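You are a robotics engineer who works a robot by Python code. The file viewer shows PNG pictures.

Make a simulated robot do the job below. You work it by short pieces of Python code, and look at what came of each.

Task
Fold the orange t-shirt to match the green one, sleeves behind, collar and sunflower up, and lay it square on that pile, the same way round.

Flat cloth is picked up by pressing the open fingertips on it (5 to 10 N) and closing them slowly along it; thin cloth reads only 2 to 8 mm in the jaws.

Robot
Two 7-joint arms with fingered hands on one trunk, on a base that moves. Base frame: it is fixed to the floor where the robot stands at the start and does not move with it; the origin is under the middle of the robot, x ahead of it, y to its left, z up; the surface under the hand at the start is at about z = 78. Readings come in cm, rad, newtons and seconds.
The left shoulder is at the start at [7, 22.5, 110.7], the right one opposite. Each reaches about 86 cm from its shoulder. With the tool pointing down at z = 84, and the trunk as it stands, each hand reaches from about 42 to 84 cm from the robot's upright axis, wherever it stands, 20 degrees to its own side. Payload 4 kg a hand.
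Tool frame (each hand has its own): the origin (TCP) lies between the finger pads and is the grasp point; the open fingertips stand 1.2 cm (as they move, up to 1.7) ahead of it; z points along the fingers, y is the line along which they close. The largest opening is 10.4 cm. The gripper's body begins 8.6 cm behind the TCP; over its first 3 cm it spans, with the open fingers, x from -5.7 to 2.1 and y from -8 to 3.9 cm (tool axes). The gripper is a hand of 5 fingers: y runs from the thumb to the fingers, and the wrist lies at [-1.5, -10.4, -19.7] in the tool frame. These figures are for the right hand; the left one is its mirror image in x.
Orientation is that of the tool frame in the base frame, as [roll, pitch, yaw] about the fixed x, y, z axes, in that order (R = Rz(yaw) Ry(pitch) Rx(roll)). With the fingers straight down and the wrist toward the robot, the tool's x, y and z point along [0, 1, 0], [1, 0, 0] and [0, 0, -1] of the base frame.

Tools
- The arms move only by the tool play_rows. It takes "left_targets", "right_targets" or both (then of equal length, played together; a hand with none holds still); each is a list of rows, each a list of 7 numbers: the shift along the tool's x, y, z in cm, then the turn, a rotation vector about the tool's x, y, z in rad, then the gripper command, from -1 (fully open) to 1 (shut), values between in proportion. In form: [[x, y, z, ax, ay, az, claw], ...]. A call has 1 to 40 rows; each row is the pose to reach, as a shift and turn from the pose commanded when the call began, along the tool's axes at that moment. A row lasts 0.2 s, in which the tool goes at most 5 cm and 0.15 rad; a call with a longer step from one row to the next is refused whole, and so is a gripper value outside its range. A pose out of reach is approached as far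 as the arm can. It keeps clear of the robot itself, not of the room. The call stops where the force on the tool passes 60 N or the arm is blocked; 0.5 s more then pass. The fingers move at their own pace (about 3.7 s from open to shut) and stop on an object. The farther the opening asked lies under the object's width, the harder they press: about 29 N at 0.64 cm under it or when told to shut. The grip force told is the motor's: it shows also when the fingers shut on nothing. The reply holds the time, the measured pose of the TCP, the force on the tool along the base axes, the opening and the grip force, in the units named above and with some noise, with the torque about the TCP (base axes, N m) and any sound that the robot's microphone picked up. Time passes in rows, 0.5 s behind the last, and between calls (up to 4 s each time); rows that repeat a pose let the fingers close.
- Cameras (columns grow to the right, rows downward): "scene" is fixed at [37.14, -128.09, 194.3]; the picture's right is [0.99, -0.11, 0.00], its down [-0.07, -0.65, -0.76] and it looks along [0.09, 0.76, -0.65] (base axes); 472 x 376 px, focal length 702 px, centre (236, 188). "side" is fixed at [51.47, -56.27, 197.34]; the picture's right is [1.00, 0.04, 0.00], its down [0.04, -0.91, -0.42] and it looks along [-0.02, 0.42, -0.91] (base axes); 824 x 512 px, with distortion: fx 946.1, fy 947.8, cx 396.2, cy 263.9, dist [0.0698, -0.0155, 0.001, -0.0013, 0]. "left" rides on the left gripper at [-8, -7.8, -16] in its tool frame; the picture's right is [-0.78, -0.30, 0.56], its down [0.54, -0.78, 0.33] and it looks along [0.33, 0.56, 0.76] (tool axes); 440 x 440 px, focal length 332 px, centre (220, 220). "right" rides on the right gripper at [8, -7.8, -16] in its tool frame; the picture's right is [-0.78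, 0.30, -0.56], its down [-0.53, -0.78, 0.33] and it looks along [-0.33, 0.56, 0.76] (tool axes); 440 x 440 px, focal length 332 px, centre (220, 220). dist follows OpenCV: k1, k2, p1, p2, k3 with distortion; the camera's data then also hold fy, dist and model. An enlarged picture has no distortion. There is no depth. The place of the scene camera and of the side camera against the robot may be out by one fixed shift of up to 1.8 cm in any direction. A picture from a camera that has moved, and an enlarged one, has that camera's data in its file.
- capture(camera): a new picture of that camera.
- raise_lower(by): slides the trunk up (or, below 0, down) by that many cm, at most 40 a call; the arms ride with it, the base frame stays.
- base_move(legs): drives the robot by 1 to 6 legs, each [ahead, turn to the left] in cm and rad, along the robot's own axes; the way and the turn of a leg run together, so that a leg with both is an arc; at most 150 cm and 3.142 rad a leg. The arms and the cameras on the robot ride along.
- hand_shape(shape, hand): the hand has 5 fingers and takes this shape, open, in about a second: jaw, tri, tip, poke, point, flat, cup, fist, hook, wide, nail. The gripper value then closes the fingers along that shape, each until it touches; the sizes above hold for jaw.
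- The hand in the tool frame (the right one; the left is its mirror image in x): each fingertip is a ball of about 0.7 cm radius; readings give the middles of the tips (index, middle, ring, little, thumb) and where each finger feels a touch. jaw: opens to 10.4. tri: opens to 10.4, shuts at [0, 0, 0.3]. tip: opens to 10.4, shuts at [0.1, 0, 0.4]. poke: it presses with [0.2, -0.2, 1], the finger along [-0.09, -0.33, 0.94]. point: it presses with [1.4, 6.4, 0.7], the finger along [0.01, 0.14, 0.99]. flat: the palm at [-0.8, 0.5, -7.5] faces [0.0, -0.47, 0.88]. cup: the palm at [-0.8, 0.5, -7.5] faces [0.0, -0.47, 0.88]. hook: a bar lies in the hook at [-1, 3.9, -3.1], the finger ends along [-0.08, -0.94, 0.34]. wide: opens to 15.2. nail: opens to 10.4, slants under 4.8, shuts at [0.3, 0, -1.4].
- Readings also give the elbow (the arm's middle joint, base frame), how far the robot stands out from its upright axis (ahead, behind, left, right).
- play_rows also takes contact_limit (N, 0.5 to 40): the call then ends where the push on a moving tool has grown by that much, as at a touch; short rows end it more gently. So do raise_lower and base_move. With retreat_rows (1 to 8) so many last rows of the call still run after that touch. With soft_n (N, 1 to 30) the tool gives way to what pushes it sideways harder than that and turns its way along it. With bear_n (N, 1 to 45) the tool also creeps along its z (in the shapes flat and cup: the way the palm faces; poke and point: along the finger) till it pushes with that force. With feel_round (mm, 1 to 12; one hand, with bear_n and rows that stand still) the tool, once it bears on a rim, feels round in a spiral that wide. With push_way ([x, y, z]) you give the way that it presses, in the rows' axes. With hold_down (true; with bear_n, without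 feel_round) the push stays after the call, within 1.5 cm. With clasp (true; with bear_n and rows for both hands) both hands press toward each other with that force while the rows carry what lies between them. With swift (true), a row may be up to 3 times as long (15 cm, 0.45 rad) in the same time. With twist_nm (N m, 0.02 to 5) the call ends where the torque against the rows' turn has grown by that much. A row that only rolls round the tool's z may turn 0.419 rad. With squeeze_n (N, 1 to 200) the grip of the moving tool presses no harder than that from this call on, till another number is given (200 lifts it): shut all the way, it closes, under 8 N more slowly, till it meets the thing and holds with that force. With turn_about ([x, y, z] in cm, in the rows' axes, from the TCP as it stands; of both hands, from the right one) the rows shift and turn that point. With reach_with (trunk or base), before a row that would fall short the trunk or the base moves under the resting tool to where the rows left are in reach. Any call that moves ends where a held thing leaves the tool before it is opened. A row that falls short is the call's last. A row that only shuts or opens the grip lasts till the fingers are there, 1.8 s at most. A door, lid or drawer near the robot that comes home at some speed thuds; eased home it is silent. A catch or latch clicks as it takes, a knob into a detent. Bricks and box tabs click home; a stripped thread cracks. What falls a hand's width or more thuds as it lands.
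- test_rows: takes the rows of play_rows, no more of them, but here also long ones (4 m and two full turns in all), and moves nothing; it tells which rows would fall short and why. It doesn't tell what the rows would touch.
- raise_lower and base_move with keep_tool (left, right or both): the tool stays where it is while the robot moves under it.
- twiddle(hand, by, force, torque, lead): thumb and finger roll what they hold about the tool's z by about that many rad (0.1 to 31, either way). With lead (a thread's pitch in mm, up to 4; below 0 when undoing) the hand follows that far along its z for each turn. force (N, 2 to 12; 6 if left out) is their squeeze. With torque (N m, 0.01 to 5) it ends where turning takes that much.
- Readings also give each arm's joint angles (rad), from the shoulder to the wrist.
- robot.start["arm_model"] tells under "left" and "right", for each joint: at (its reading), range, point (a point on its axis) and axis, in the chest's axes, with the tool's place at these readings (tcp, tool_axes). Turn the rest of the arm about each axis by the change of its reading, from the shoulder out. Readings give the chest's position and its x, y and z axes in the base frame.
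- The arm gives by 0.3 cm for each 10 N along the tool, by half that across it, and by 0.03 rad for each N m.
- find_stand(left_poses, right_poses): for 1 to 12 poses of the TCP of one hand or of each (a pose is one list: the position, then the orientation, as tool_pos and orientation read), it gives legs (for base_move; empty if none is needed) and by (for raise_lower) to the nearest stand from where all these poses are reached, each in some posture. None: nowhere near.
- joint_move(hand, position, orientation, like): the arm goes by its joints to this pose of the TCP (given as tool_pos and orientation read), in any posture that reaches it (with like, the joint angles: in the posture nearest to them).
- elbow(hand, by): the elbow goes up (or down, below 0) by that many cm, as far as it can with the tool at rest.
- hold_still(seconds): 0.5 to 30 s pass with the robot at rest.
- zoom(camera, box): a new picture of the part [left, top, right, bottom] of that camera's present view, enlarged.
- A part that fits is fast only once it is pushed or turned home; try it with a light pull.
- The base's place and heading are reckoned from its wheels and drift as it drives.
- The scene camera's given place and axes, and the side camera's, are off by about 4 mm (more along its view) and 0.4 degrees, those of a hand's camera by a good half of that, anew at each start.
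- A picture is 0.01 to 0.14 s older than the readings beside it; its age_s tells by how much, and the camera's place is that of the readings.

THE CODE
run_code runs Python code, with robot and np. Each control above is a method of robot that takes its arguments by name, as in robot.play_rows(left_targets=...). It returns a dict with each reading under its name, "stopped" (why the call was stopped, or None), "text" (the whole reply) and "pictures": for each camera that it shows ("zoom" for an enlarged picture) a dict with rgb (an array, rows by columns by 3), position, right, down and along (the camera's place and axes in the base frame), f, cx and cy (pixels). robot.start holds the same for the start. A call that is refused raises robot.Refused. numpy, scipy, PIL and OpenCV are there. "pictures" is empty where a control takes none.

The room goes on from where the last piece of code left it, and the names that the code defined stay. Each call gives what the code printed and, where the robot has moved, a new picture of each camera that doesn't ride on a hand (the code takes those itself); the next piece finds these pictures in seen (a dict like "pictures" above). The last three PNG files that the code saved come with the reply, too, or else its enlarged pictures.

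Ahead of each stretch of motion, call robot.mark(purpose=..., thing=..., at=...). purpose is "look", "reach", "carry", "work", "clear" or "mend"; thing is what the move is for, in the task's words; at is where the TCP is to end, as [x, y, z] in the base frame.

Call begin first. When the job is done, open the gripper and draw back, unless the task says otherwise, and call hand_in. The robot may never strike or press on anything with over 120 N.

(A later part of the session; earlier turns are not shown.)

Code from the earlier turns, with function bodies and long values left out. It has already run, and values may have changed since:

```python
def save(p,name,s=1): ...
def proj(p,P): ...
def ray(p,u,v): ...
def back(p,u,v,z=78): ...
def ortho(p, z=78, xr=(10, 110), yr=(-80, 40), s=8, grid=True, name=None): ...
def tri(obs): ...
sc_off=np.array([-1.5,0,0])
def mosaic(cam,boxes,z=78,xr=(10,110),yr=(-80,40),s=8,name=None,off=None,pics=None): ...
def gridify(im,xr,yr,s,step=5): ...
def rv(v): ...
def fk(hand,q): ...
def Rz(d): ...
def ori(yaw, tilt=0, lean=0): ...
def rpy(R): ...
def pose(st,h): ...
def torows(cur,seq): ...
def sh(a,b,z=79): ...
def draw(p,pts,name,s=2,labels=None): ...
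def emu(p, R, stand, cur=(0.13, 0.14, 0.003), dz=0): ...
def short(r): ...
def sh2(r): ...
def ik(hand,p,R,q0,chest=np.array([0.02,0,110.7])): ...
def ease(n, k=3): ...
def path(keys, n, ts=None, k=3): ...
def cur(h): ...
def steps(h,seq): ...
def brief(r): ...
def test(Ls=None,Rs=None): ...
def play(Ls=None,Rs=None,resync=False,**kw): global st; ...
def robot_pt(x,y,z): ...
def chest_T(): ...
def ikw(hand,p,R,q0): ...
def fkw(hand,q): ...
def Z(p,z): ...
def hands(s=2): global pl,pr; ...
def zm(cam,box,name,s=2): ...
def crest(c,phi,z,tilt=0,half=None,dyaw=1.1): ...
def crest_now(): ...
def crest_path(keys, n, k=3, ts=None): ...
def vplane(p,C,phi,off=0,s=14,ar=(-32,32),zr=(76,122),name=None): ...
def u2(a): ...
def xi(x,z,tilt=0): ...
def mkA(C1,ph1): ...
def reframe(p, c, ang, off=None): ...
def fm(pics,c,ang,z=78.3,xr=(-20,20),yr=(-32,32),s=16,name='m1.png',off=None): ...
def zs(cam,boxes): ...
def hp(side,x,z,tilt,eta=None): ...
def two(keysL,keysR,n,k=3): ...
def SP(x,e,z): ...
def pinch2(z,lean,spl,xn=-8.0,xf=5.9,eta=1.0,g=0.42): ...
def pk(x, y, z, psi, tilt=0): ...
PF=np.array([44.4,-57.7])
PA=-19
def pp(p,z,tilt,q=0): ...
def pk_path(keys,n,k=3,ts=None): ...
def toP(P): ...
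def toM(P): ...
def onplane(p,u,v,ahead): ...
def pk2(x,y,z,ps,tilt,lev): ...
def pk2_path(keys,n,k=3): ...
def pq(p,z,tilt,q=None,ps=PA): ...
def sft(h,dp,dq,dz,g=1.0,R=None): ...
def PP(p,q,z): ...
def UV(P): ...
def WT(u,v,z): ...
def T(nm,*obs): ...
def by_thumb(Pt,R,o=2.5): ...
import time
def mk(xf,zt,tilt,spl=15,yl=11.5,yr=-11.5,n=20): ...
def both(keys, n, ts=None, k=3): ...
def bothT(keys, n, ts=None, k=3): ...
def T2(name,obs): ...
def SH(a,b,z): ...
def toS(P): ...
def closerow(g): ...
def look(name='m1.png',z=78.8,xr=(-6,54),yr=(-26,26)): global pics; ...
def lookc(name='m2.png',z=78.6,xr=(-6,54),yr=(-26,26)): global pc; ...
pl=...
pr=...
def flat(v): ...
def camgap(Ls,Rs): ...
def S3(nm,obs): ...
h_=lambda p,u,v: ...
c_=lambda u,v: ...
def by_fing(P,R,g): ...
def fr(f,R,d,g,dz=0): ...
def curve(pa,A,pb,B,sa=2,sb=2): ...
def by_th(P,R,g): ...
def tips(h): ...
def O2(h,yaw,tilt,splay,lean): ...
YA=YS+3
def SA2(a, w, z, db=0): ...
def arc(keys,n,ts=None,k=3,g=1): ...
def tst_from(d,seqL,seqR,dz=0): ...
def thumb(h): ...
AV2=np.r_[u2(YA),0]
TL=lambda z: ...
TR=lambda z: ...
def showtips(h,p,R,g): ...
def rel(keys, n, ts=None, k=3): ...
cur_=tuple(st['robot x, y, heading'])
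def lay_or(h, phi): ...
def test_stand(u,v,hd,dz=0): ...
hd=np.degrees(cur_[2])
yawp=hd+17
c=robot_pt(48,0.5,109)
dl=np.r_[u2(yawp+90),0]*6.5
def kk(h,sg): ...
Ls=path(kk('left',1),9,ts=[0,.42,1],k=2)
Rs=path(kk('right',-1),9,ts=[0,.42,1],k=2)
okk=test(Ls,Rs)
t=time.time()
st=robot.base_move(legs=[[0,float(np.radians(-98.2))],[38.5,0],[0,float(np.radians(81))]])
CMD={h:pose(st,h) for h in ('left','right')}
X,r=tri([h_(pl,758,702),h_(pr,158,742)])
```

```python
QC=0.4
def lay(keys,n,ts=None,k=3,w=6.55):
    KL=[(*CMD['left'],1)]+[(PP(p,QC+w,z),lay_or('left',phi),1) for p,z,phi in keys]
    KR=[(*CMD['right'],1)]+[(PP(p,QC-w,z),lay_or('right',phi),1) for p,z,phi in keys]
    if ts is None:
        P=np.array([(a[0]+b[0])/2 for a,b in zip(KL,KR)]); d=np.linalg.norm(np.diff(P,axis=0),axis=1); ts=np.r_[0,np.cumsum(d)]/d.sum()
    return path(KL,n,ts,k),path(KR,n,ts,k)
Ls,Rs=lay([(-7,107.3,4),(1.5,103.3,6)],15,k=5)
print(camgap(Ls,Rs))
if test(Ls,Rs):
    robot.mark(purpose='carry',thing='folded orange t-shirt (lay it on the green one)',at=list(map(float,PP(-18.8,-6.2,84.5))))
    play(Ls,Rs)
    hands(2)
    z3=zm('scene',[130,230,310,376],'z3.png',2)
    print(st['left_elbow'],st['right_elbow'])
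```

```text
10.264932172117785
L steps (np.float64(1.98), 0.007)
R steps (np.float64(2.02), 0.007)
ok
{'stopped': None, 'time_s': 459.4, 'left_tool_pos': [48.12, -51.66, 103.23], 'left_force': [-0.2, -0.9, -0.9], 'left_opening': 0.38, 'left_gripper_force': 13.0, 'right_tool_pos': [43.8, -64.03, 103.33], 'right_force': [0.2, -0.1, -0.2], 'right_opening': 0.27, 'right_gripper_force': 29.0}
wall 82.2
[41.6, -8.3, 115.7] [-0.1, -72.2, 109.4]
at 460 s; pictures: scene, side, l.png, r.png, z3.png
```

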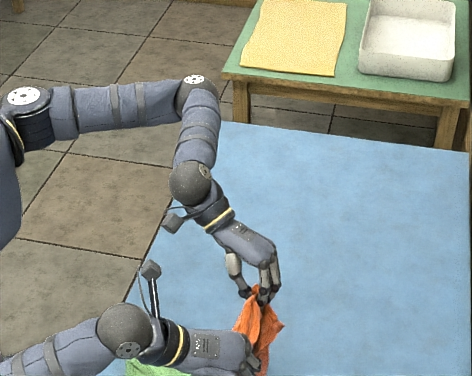

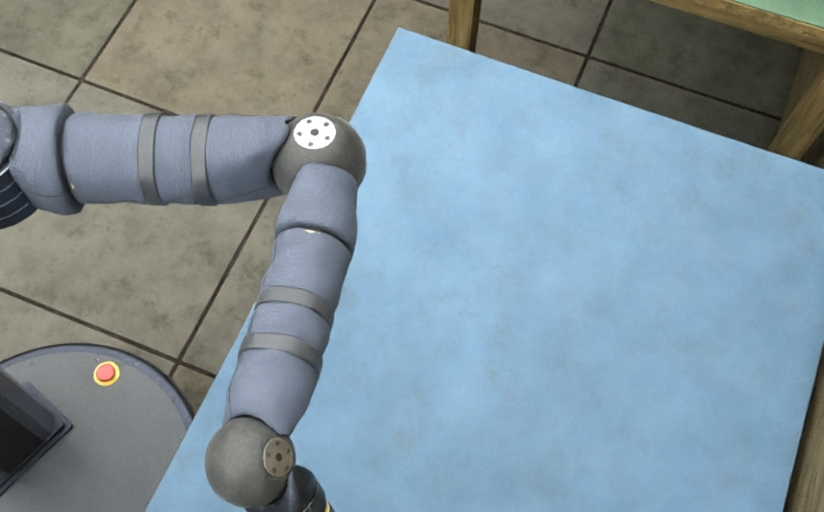

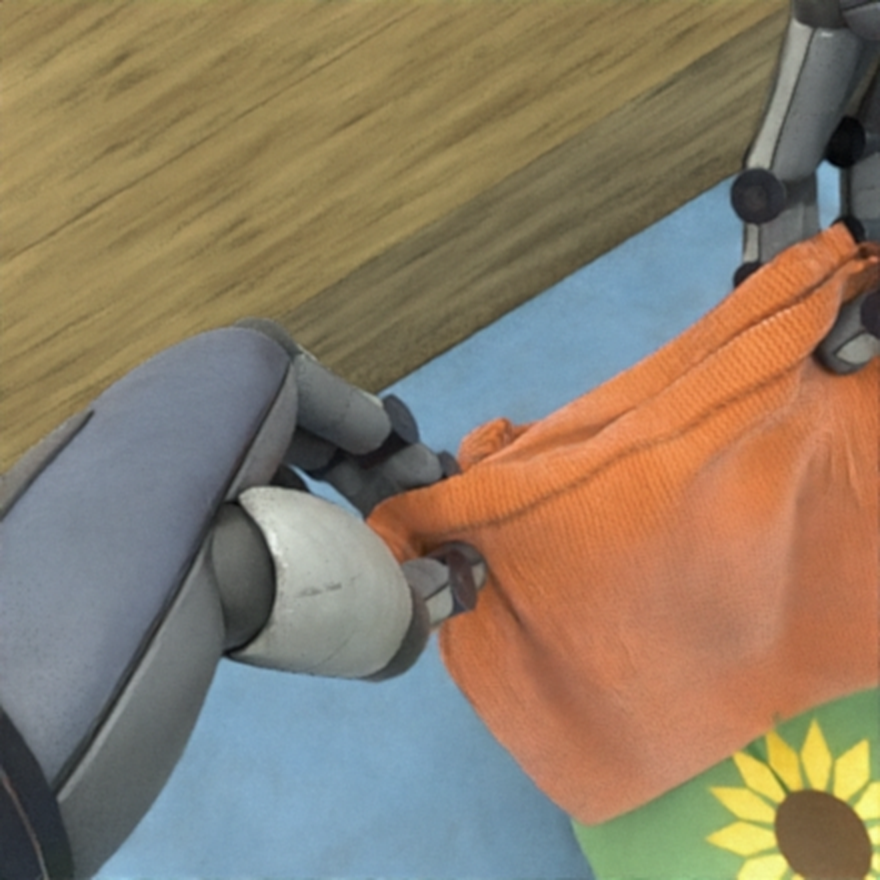

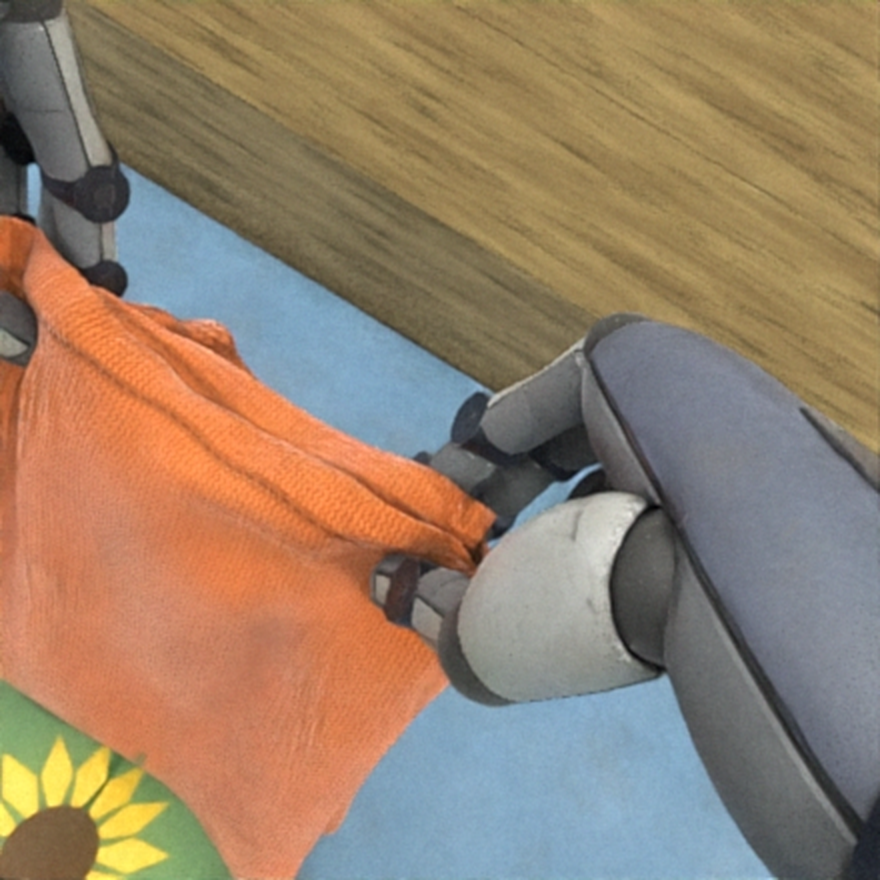

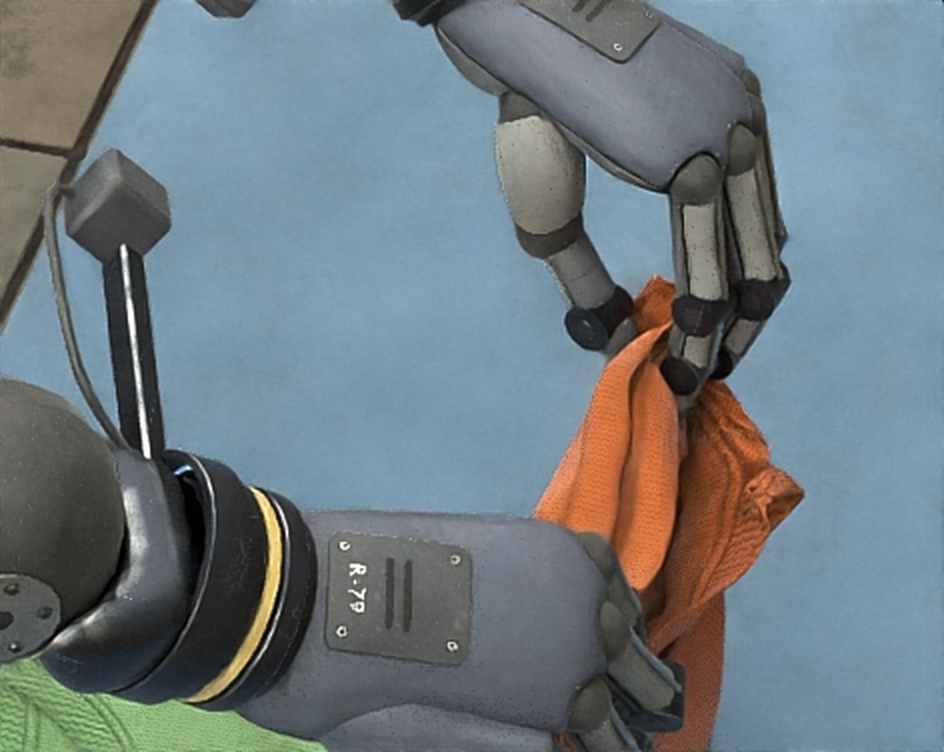

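```python
X,r=tri([h_(pl,778,718),h_(pr,140,758)]); print('stem',toP(X),r)
for z in (81,83,85): print(z,'cornerL',toP(back(pl,590/2,825/2,z)),'edgeL',toP(back(pl,565/2,810/2,z)),'R',toP(back(pr,297/2,878/2,z)),toP(back(pr,232/2,878/2,z)),toP(back(pr,340/2,830/2,z)))
print('green L',toP(back(pl,597/2,878/2,80.8)),toP(back(pl,570/2,820/2,80.8)),'flower',toP(back(pl,825/2,833/2,81.2)),toP(back(pr,45/2,850/2,81.2)))
fm([pl],PF,PA,z=81.2,xr=(-14,8),yr=(-16,16),s=24,name='m1.png')
fm([pr],PF,PA,z=81.2,xr=(-14,8),yr=(-16,16),s=24,name='m2.png')
```

```text
stem [-2.37 -0.71 86.61] [0.2 0.2]
81 cornerL [-0.51  9.06 81.  ] edgeL [ 0.66  9.84 81.  ] R [-2.16 -9.66 81.  ] [-3.51 -6.91 81.  ] [  0.6  -10.56  81.  ]
83 cornerL [-1.    8.87 83.  ] edgeL [ 0.11  9.61 83.  ] R [-2.56 -9.4  83.  ] [-3.84 -6.79 83.  ] [ 6.000e-02 -1.025e+01  8.300e+01]
85 cornerL [-1.49  8.67 85.  ] edgeL [-0.45  9.37 85.  ] R [-2.96 -9.13 85.  ] [-4.17 -6.66 85.  ] [-0.49 -9.94 85.  ]
green L [-2.53  9.97 80.8 ] [ 0.2   9.87 80.8 ] flower [-5.66 -0.09 81.2 ] [-6.22  0.9  81.2 ]
at 460 s; pictures: m1.png, m2.png
```

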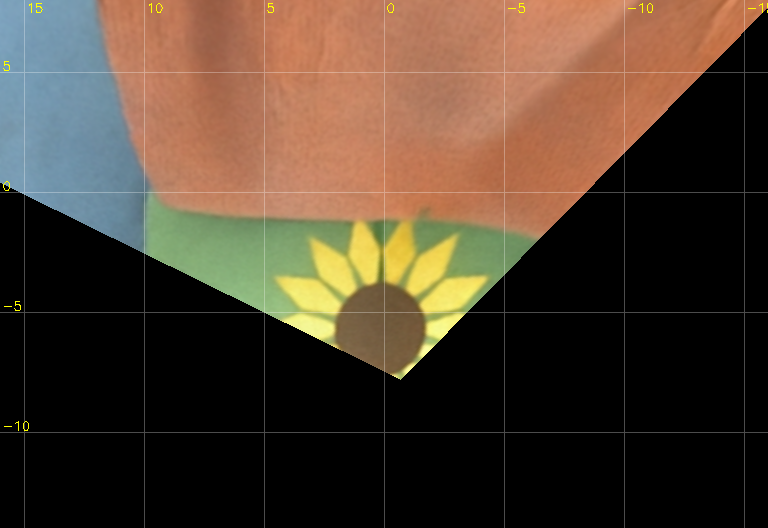

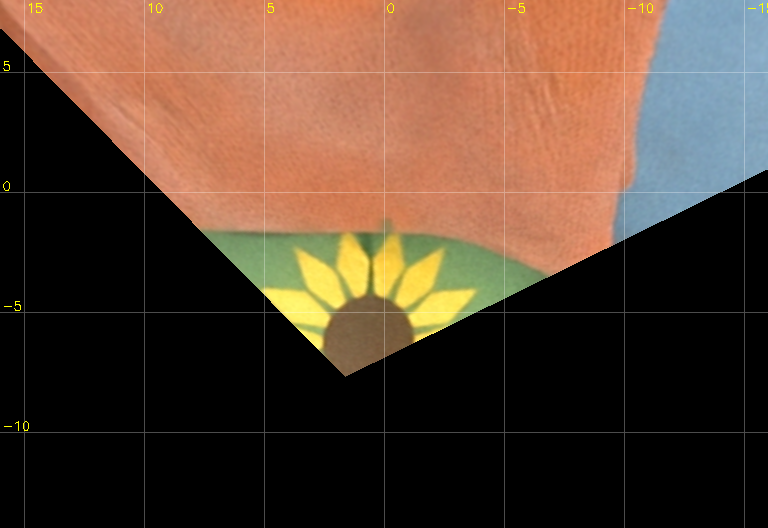

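```python
def lay(keys,n,ts=None,k=3,w=6.55):
    KL=[(*CMD['left'],1)]+[(PP(p,q+w,z),lay_or('left',phi),1) for p,q,z,phi in keys]
    KR=[(*CMD['right'],1)]+[(PP(p,q-w,z),lay_or('right',phi),1) for p,q,z,phi in keys]
    if ts is None:
        P=np.array([(a[0]+b[0])/2 for a,b in zip(KL,KR)]); d=np.linalg.norm(np.diff(P,axis=0),axis=1); ts=np.r_[0,np.cumsum(d)]/d.sum()
    return path(KL,n,ts,k),path(KR,n,ts,k)
Ls,Rs=lay([(1.2,1.0,101.7,9),(-5.5,0.9,99.9,19),(-12.2,0.7,95.4,33),(-16.3,0.6,89.5,45)],19,ts=[0,.13,.42,.73,1])
print(camgap(Ls,Rs))
if test(Ls,Rs):
    play(Ls,Rs)
    hands(2)
    z3=zm('scene',[100,260,280,376],'z3.png',2)
    print(st['left_elbow'],st['right_elbow'])
```

```text
10.264984578526352
L steps (np.float64(1.88), 0.049)
R steps (np.float64(1.88), 0.049)
ok
{'stopped': None, 'time_s': 464.5, 'left_tool_pos': [31.29, -45.64, 89.51], 'left_force': [0.4, -1.2, -0.2], 'left_opening': 0.34, 'left_gripper_force': 13.3, 'right_tool_pos': [27.0, -58.05, 89.55], 'right_force': [0.2, -1.5, 0.7], 'right_opening': 0.23, 'right_gripper_force': 29.0}
wall 99.5
[38.5, -11.0, 101.1] [-24.8, -67.2, 90.6]
at 466 s; pictures: scene, side, l.png, r.png, z3.png
```

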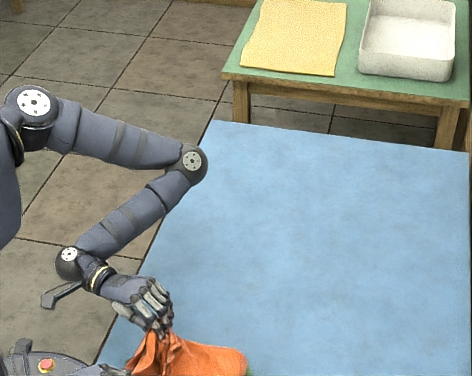

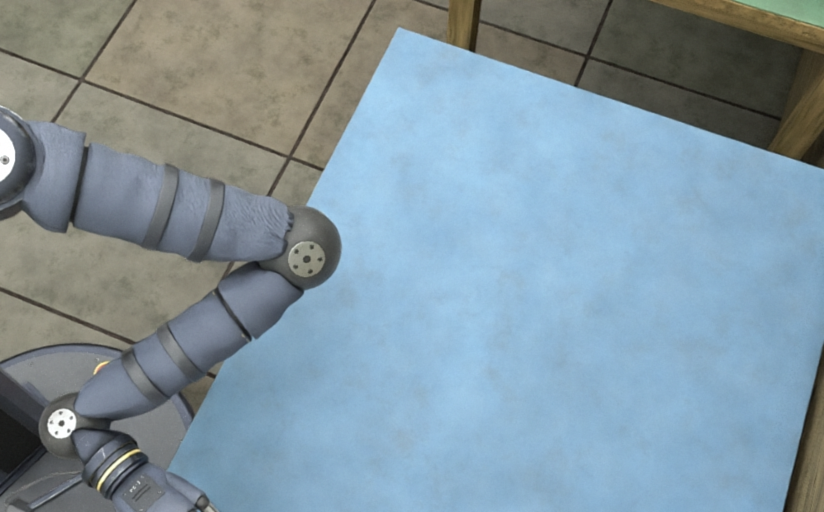

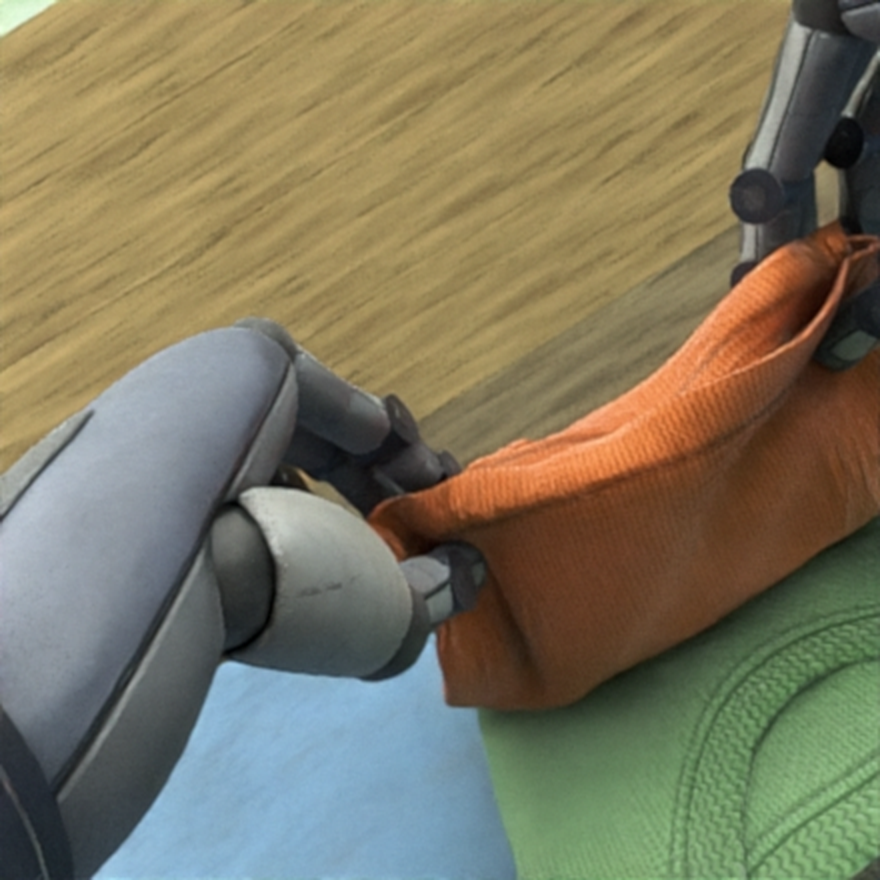

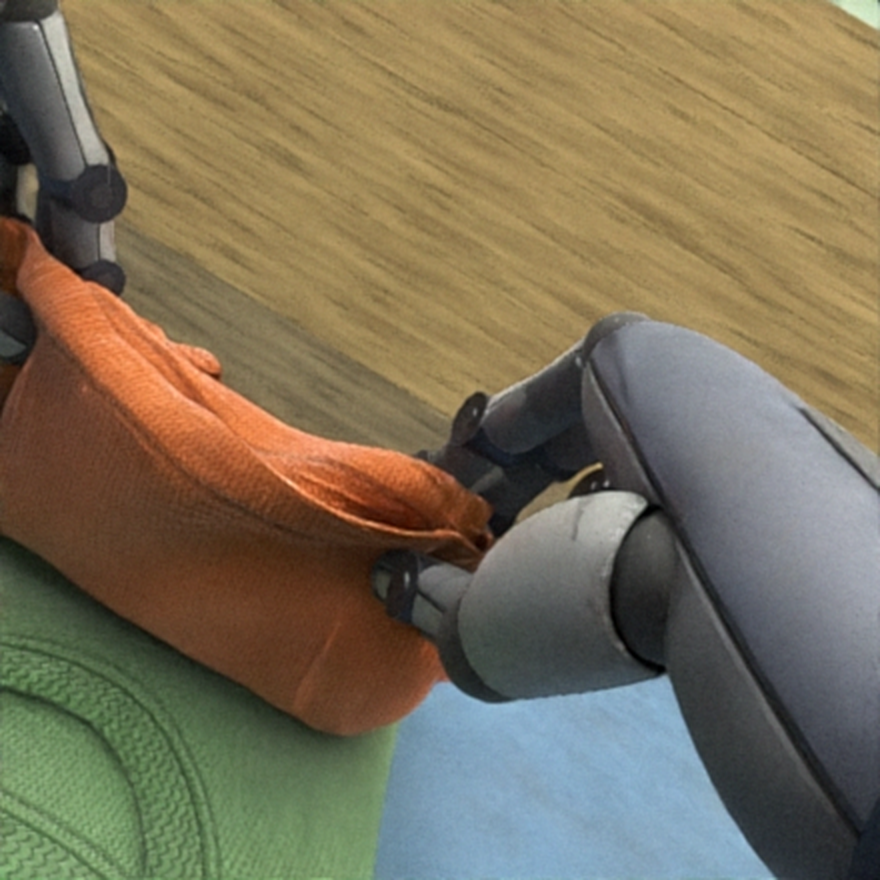

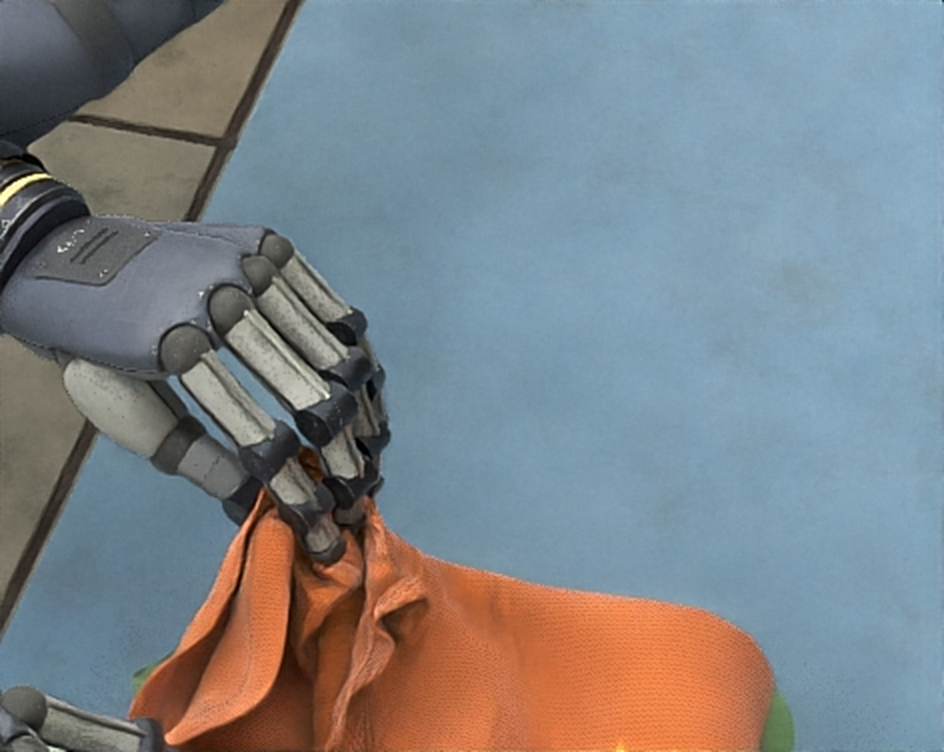

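```python
fm([pl],PF,PA,z=81.5,xr=(-26,0),yr=(-16,16),s=24,name='m1.png')
fm([pr],PF,PA,z=81.5,xr=(-26,0),yr=(-16,16),s=24,name='m2.png')
z3=zm('scene',[125,310,215,376],'z3.png',2)
def tipsP(h):
    p,R=pose(st,h); return np.array([toP(p+R@np.array(t)) for t in st[h+'_fingertips']]).round(1)
print(tipsP('left')); print(tipsP('right')); print(sc_off)
```

```text
[[-15.4   6.2  90.2]
 [-15.2   8.   89.9]
 [-15.1   9.6  89.6]
 [-15.3  11.4  90.4]
 [-16.4   7.1  89.3]]
[[-15.4  -4.8  90.3]
 [-14.8  -6.7  90.1]
 [-15.2  -8.4  89.5]
 [-15.5 -10.3  90.4]
 [-16.8  -5.6  89.3]]
[-1.5  0.   0. ]
at 466 s; pictures: m1.png, m2.png, z3.png
```

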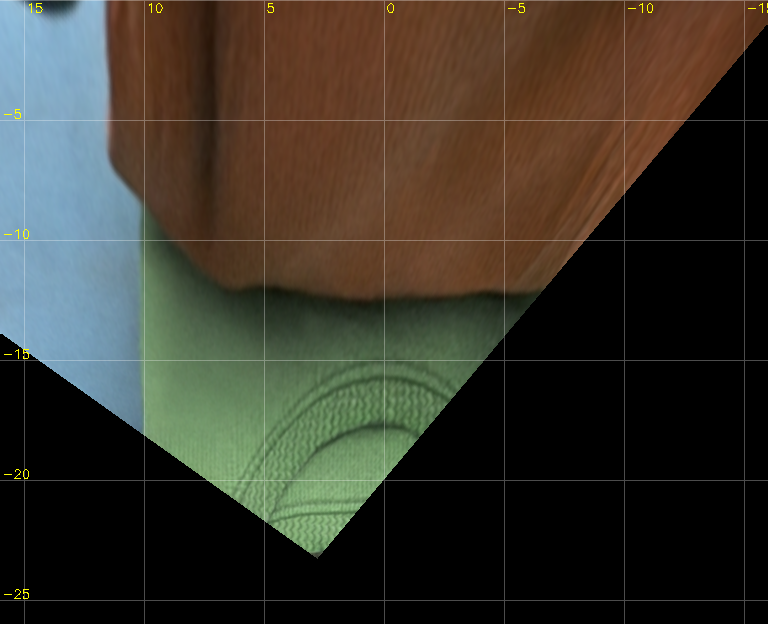

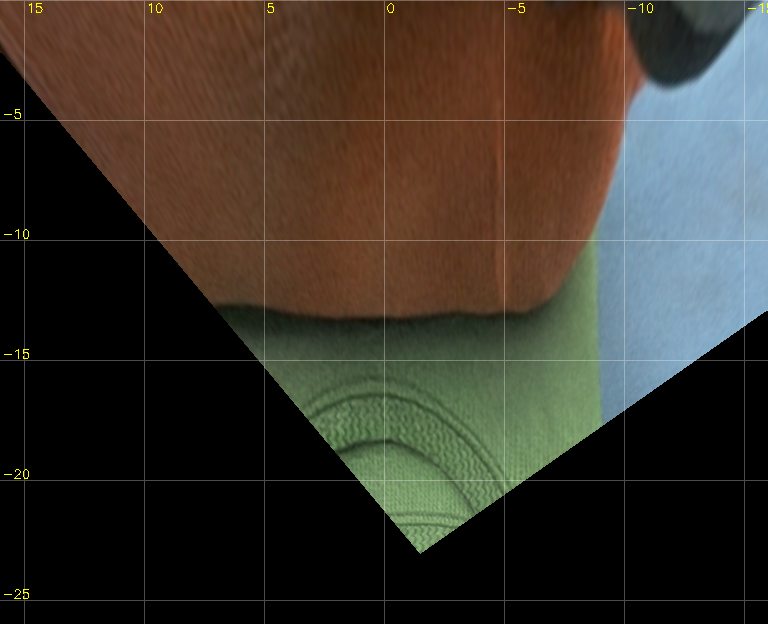

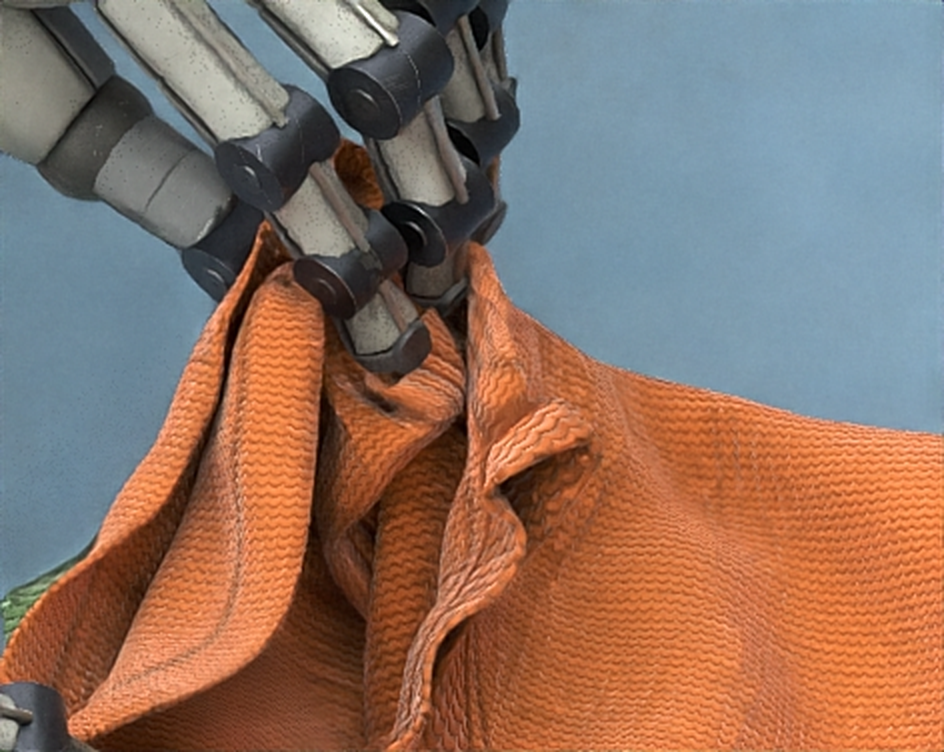

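```python
z4=zm('scene',[180,320,270,376],'z4.png',2)
def bs(pic,u,v,z):
    q=dict(pic); q['position']=pic['position']+sc_off; return toP(back(q,u/2,v/2,z))
fm([z4],PF,PA,z=84,xr=(-16,6),yr=(0,18),s=36,name='m1.png',off=sc_off)
fm([z4],PF,PA,z=80.5,xr=(-16,6),yr=(0,18),s=36,name='m2.png',off=sc_off)
```

```text
at 466 s; pictures: z4.png, m1.png, m2.png
```

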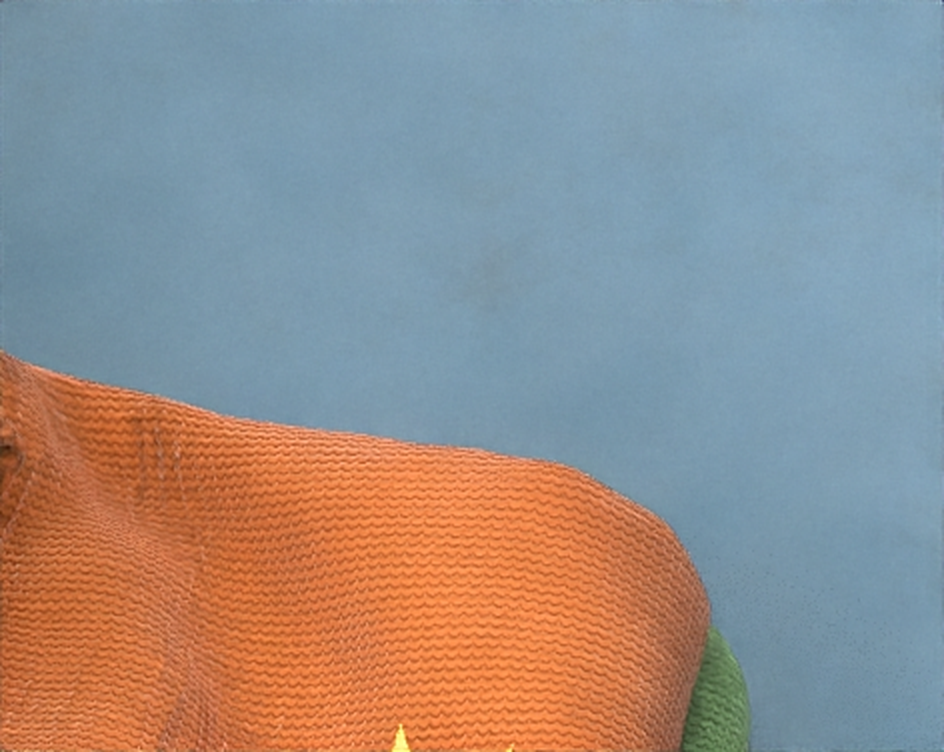

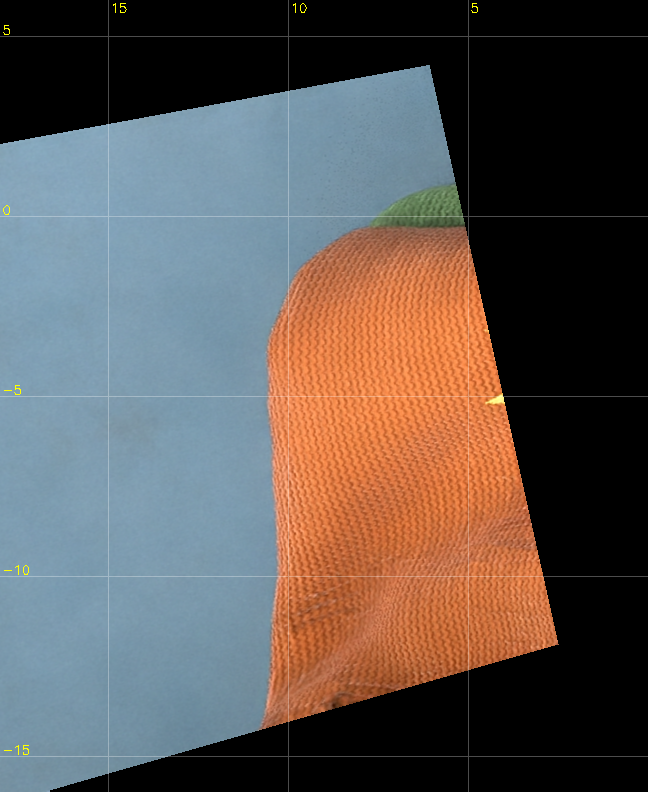

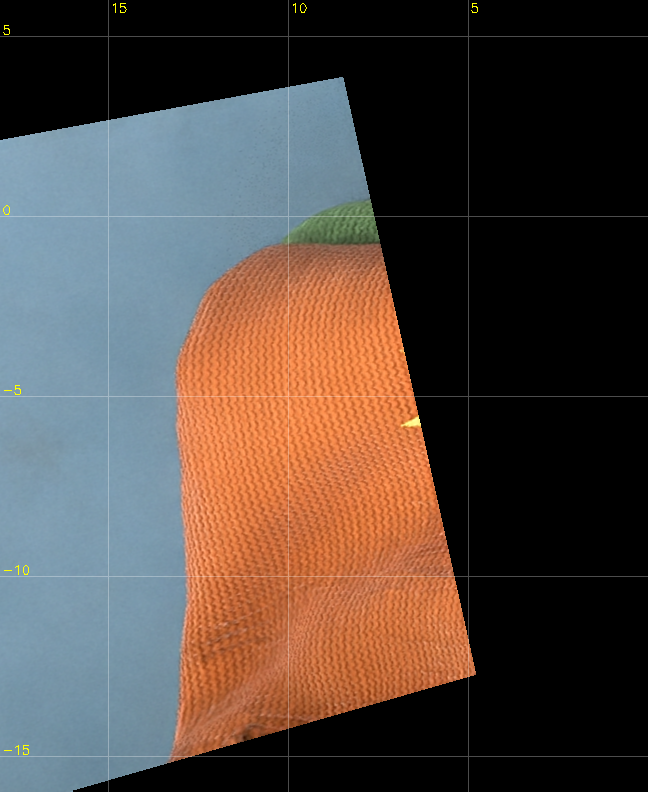

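```python
Ls,Rs=lay([(-11,0.6,96.5,31),(-4,0.7,101.6,16),(1.8,0.8,102.8,8),(4.9,0.8,101.6,6),(4.9,0.8,99.3,8)],21,ts=[0,.27,.53,.72,.87,1],k=3)
print(camgap(Ls,Rs))
if test(Ls,Rs):
    robot.mark(purpose='mend',thing='folded orange t-shirt (set its fold 3 cm farther)',at=list(map(float,Rs[-1][0])))
    play(Ls,Rs)
    hands(2)
    X,r=None,None
    fm([pl],PF,PA,z=81.2,xr=(-14,8),yr=(-16,16),s=24,name='m1.png')
```

```text
10.264984578526349
L steps (np.float64(1.94), 0.056)
R steps (np.float64(1.94), 0.056)
ok
{'stopped': None, 'time_s': 470.3, 'left_tool_pos': [51.43, -52.4, 99.25], 'left_force': [-0.7, -0.1, 0.5], 'left_opening': 0.34, 'left_gripper_force': 13.3, 'right_tool_pos': [47.11, -64.75, 99.26], 'right_force': [-0.5, -0.4, 0.0], 'right_opening': 0.11, 'right_gripper_force': 28.8}
wall 108.4
at 471 s; pictures: scene, side, l.png, r.png, m1.png
```

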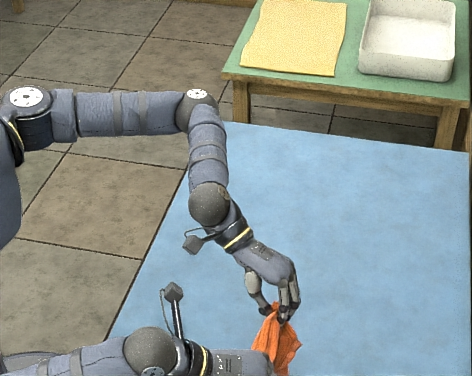

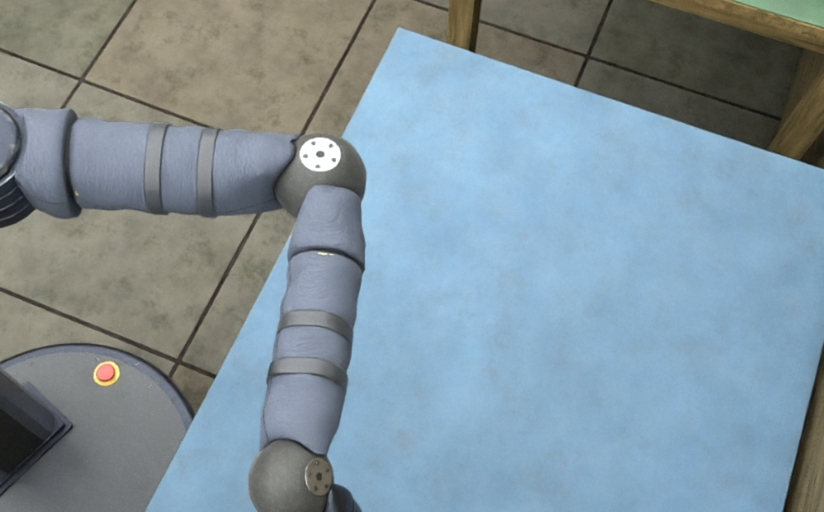

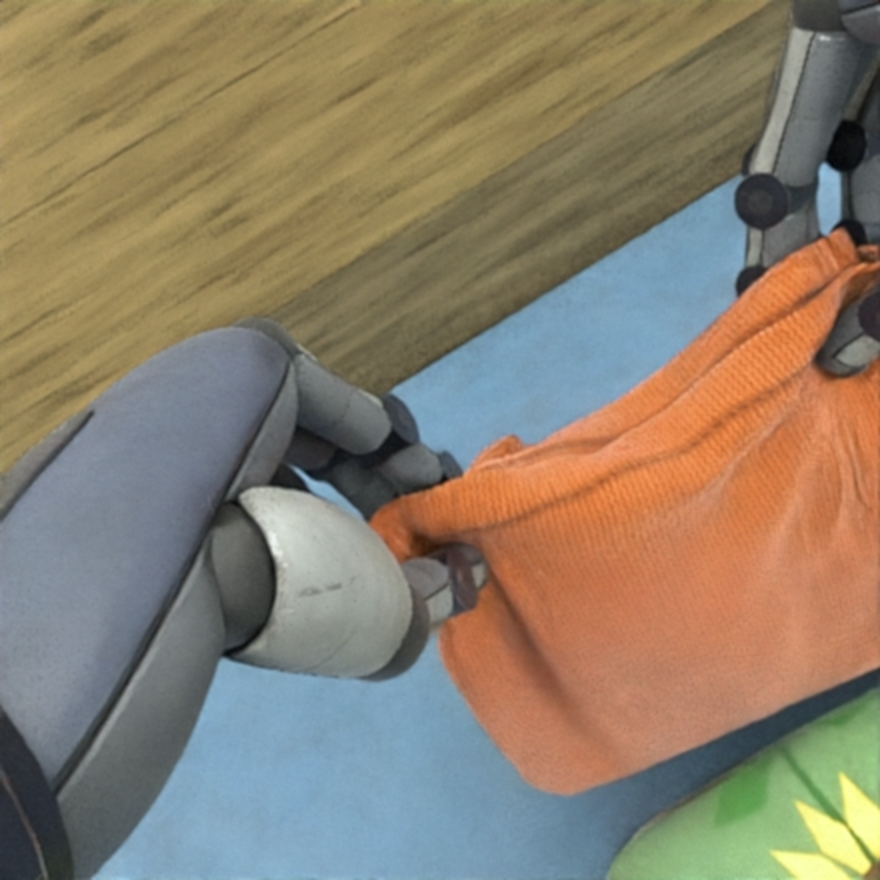

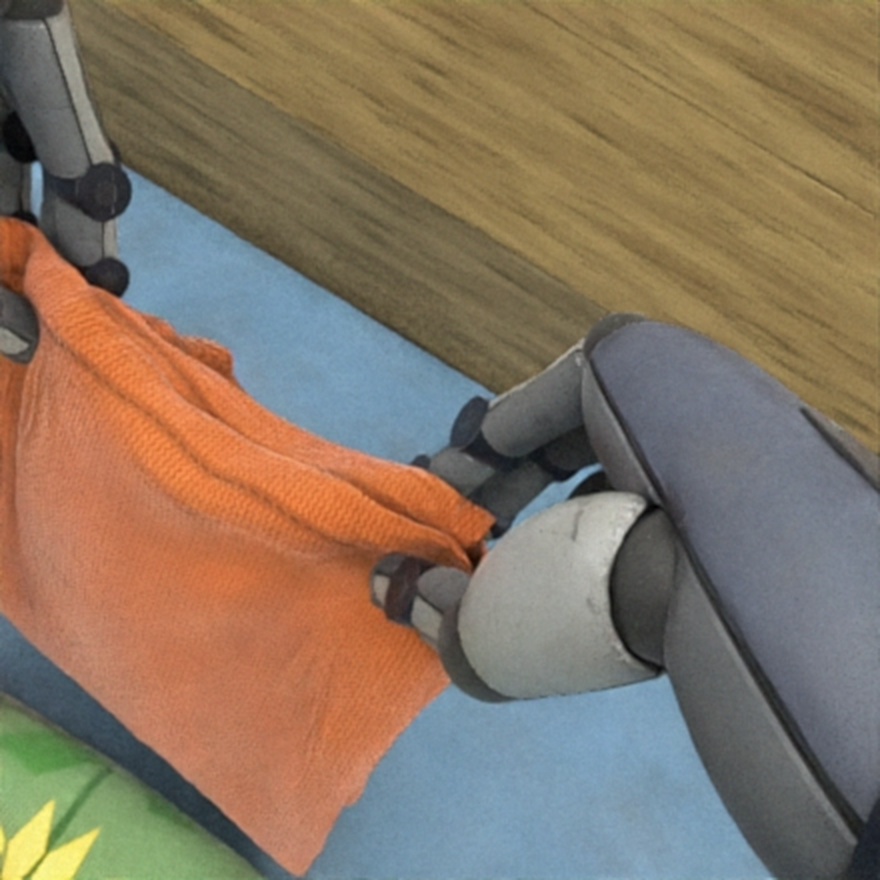

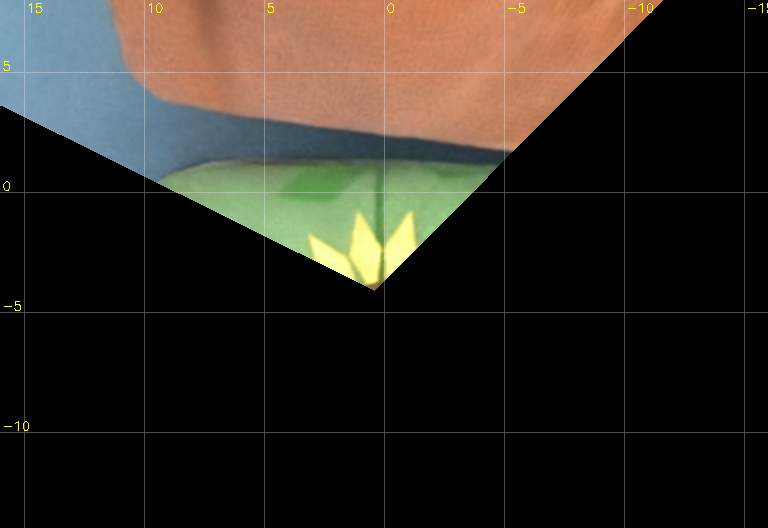

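```python
Ls,Rs=lay([(-1.5,0.7,98.2,18),(-8.2,0.6,94.2,33),(-13.5,0.5,88.8,46),(-16.3,0.5,86.2,51)],19,ts=[0,.27,.57,.85,1])
print(camgap(Ls,Rs))
if test(Ls,Rs):
    robot.mark(purpose='carry',thing='folded orange t-shirt (lay it on the green one)',at=list(map(float,PP(-18.3,-6.1,84.3))))
    play(Ls,Rs)
    hands(2)
    z3=zm('scene',[110,270,270,376],'z3.png',2)
    print(st['left_elbow'],st['right_elbow'])
```

```text
10.264984578526349
L steps (np.float64(1.72), 0.055)
R steps (np.float64(1.72), 0.055)
ok
{'stopped': None, 'time_s': 475.7, 'left_tool_pos': [31.22, -45.73, 86.18], 'left_force': [1.0, -2.1, -1.5], 'left_opening': 0.34, 'left_gripper_force': 13.4, 'right_tool_pos': [27.0, -58.14, 86.24], 'right_force': [0.7, -1.2, 1.7], 'right_opening': 0.11, 'right_gripper_force': 28.9}
wall 103.7
[36.5, -9.9, 97.4] [-26.1, -61.8, 87.1]
at 477 s; pictures: scene, side, l.png, r.png, z3.png
```

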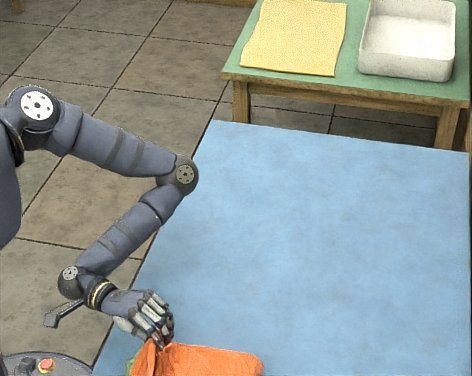

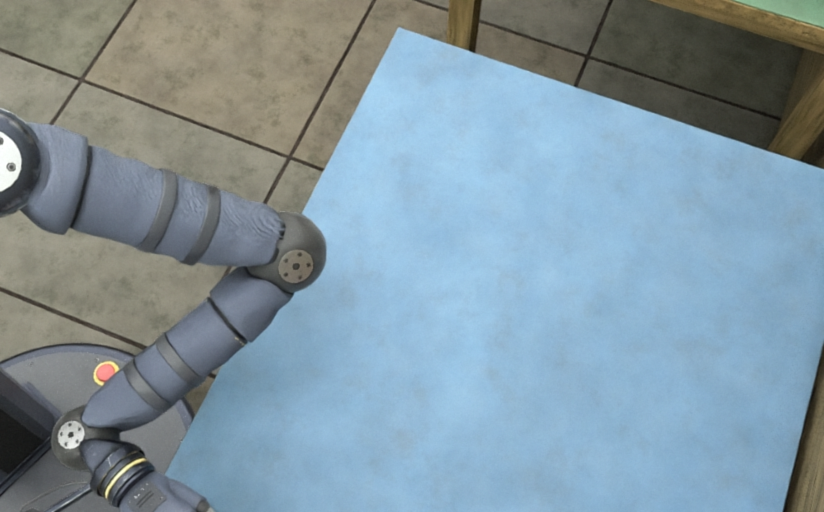

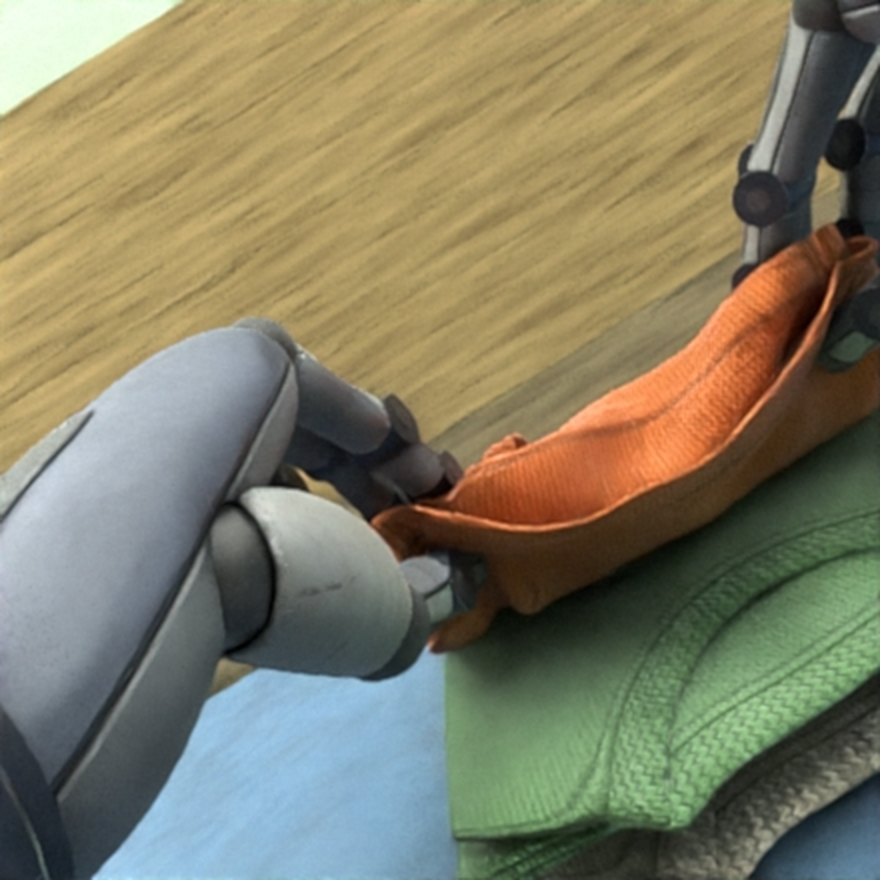

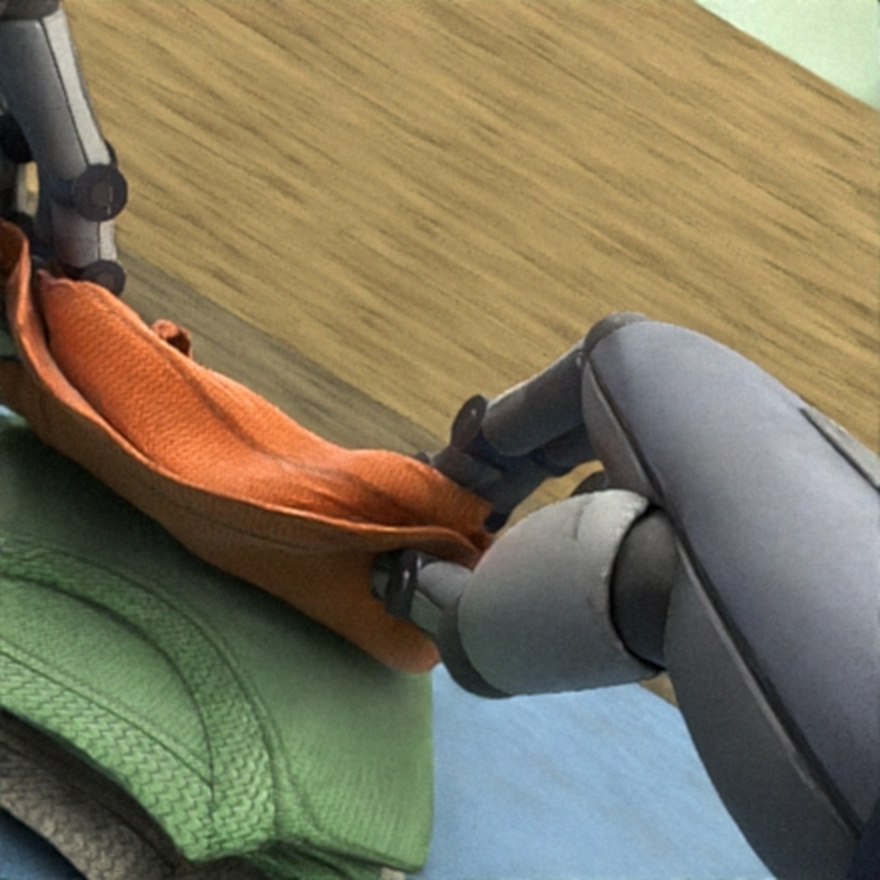

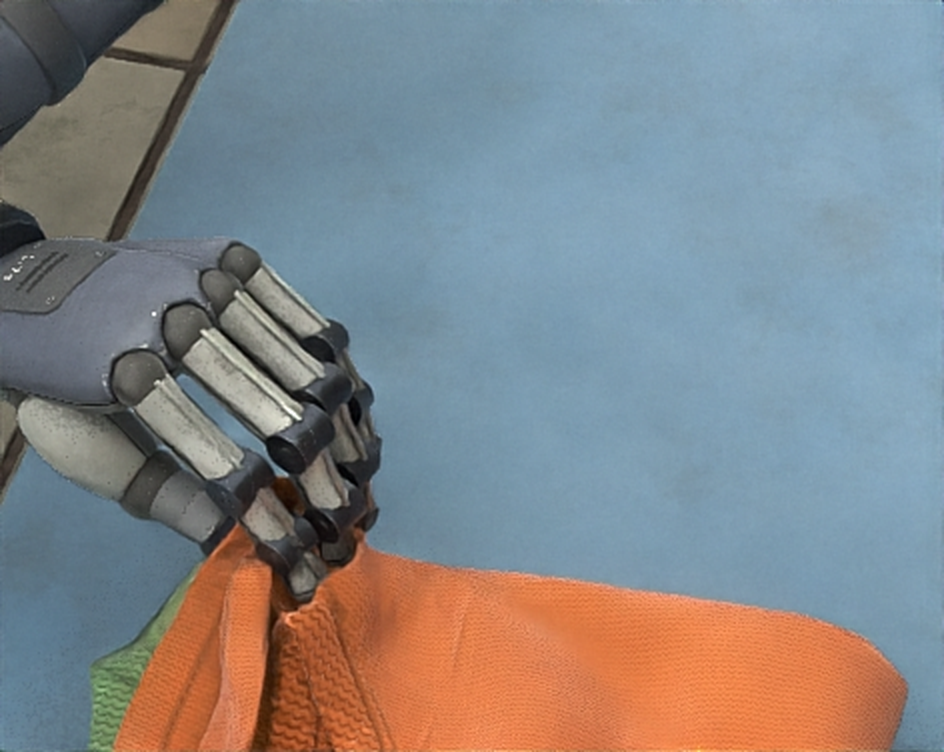

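```python
z4=zm('scene',[120,300,280,376],'z4.png',2)
fm([z4],PF,PA,z=83.5,xr=(-26,8),yr=(-2,16),s=28,name='m3.png',off=sc_off)
fm([pl],PF,PA,z=81.5,xr=(-26,-2),yr=(-16,16),s=24,name='m1.png')
fm([pr],PF,PA,z=81.5,xr=(-26,-2),yr=(-16,16),s=24,name='m2.png')
print(tipsP('left')); print(tipsP('right'))
X,r=tri([h_(pl,517,437),h_(pr,165,323)]); print('collar L',toP(X),r)
```

```text
[[-15.5   6.1  87. ]
 [-15.3   7.8  86.7]
 [-15.2   9.5  86.4]
 [-15.4  11.3  87.2]
 [-16.4   7.   86. ]]
[[-15.4  -5.   87. ]
 [-14.9  -6.6  86.8]
 [-15.2  -8.5  86.2]
 [-15.6 -10.3  87. ]
 [-16.6  -5.6  85.8]]
collar L [-17.26   3.62  88.3 ] [0.05 0.05]
at 481 s; pictures: m3.png, m1.png, m2.png
```

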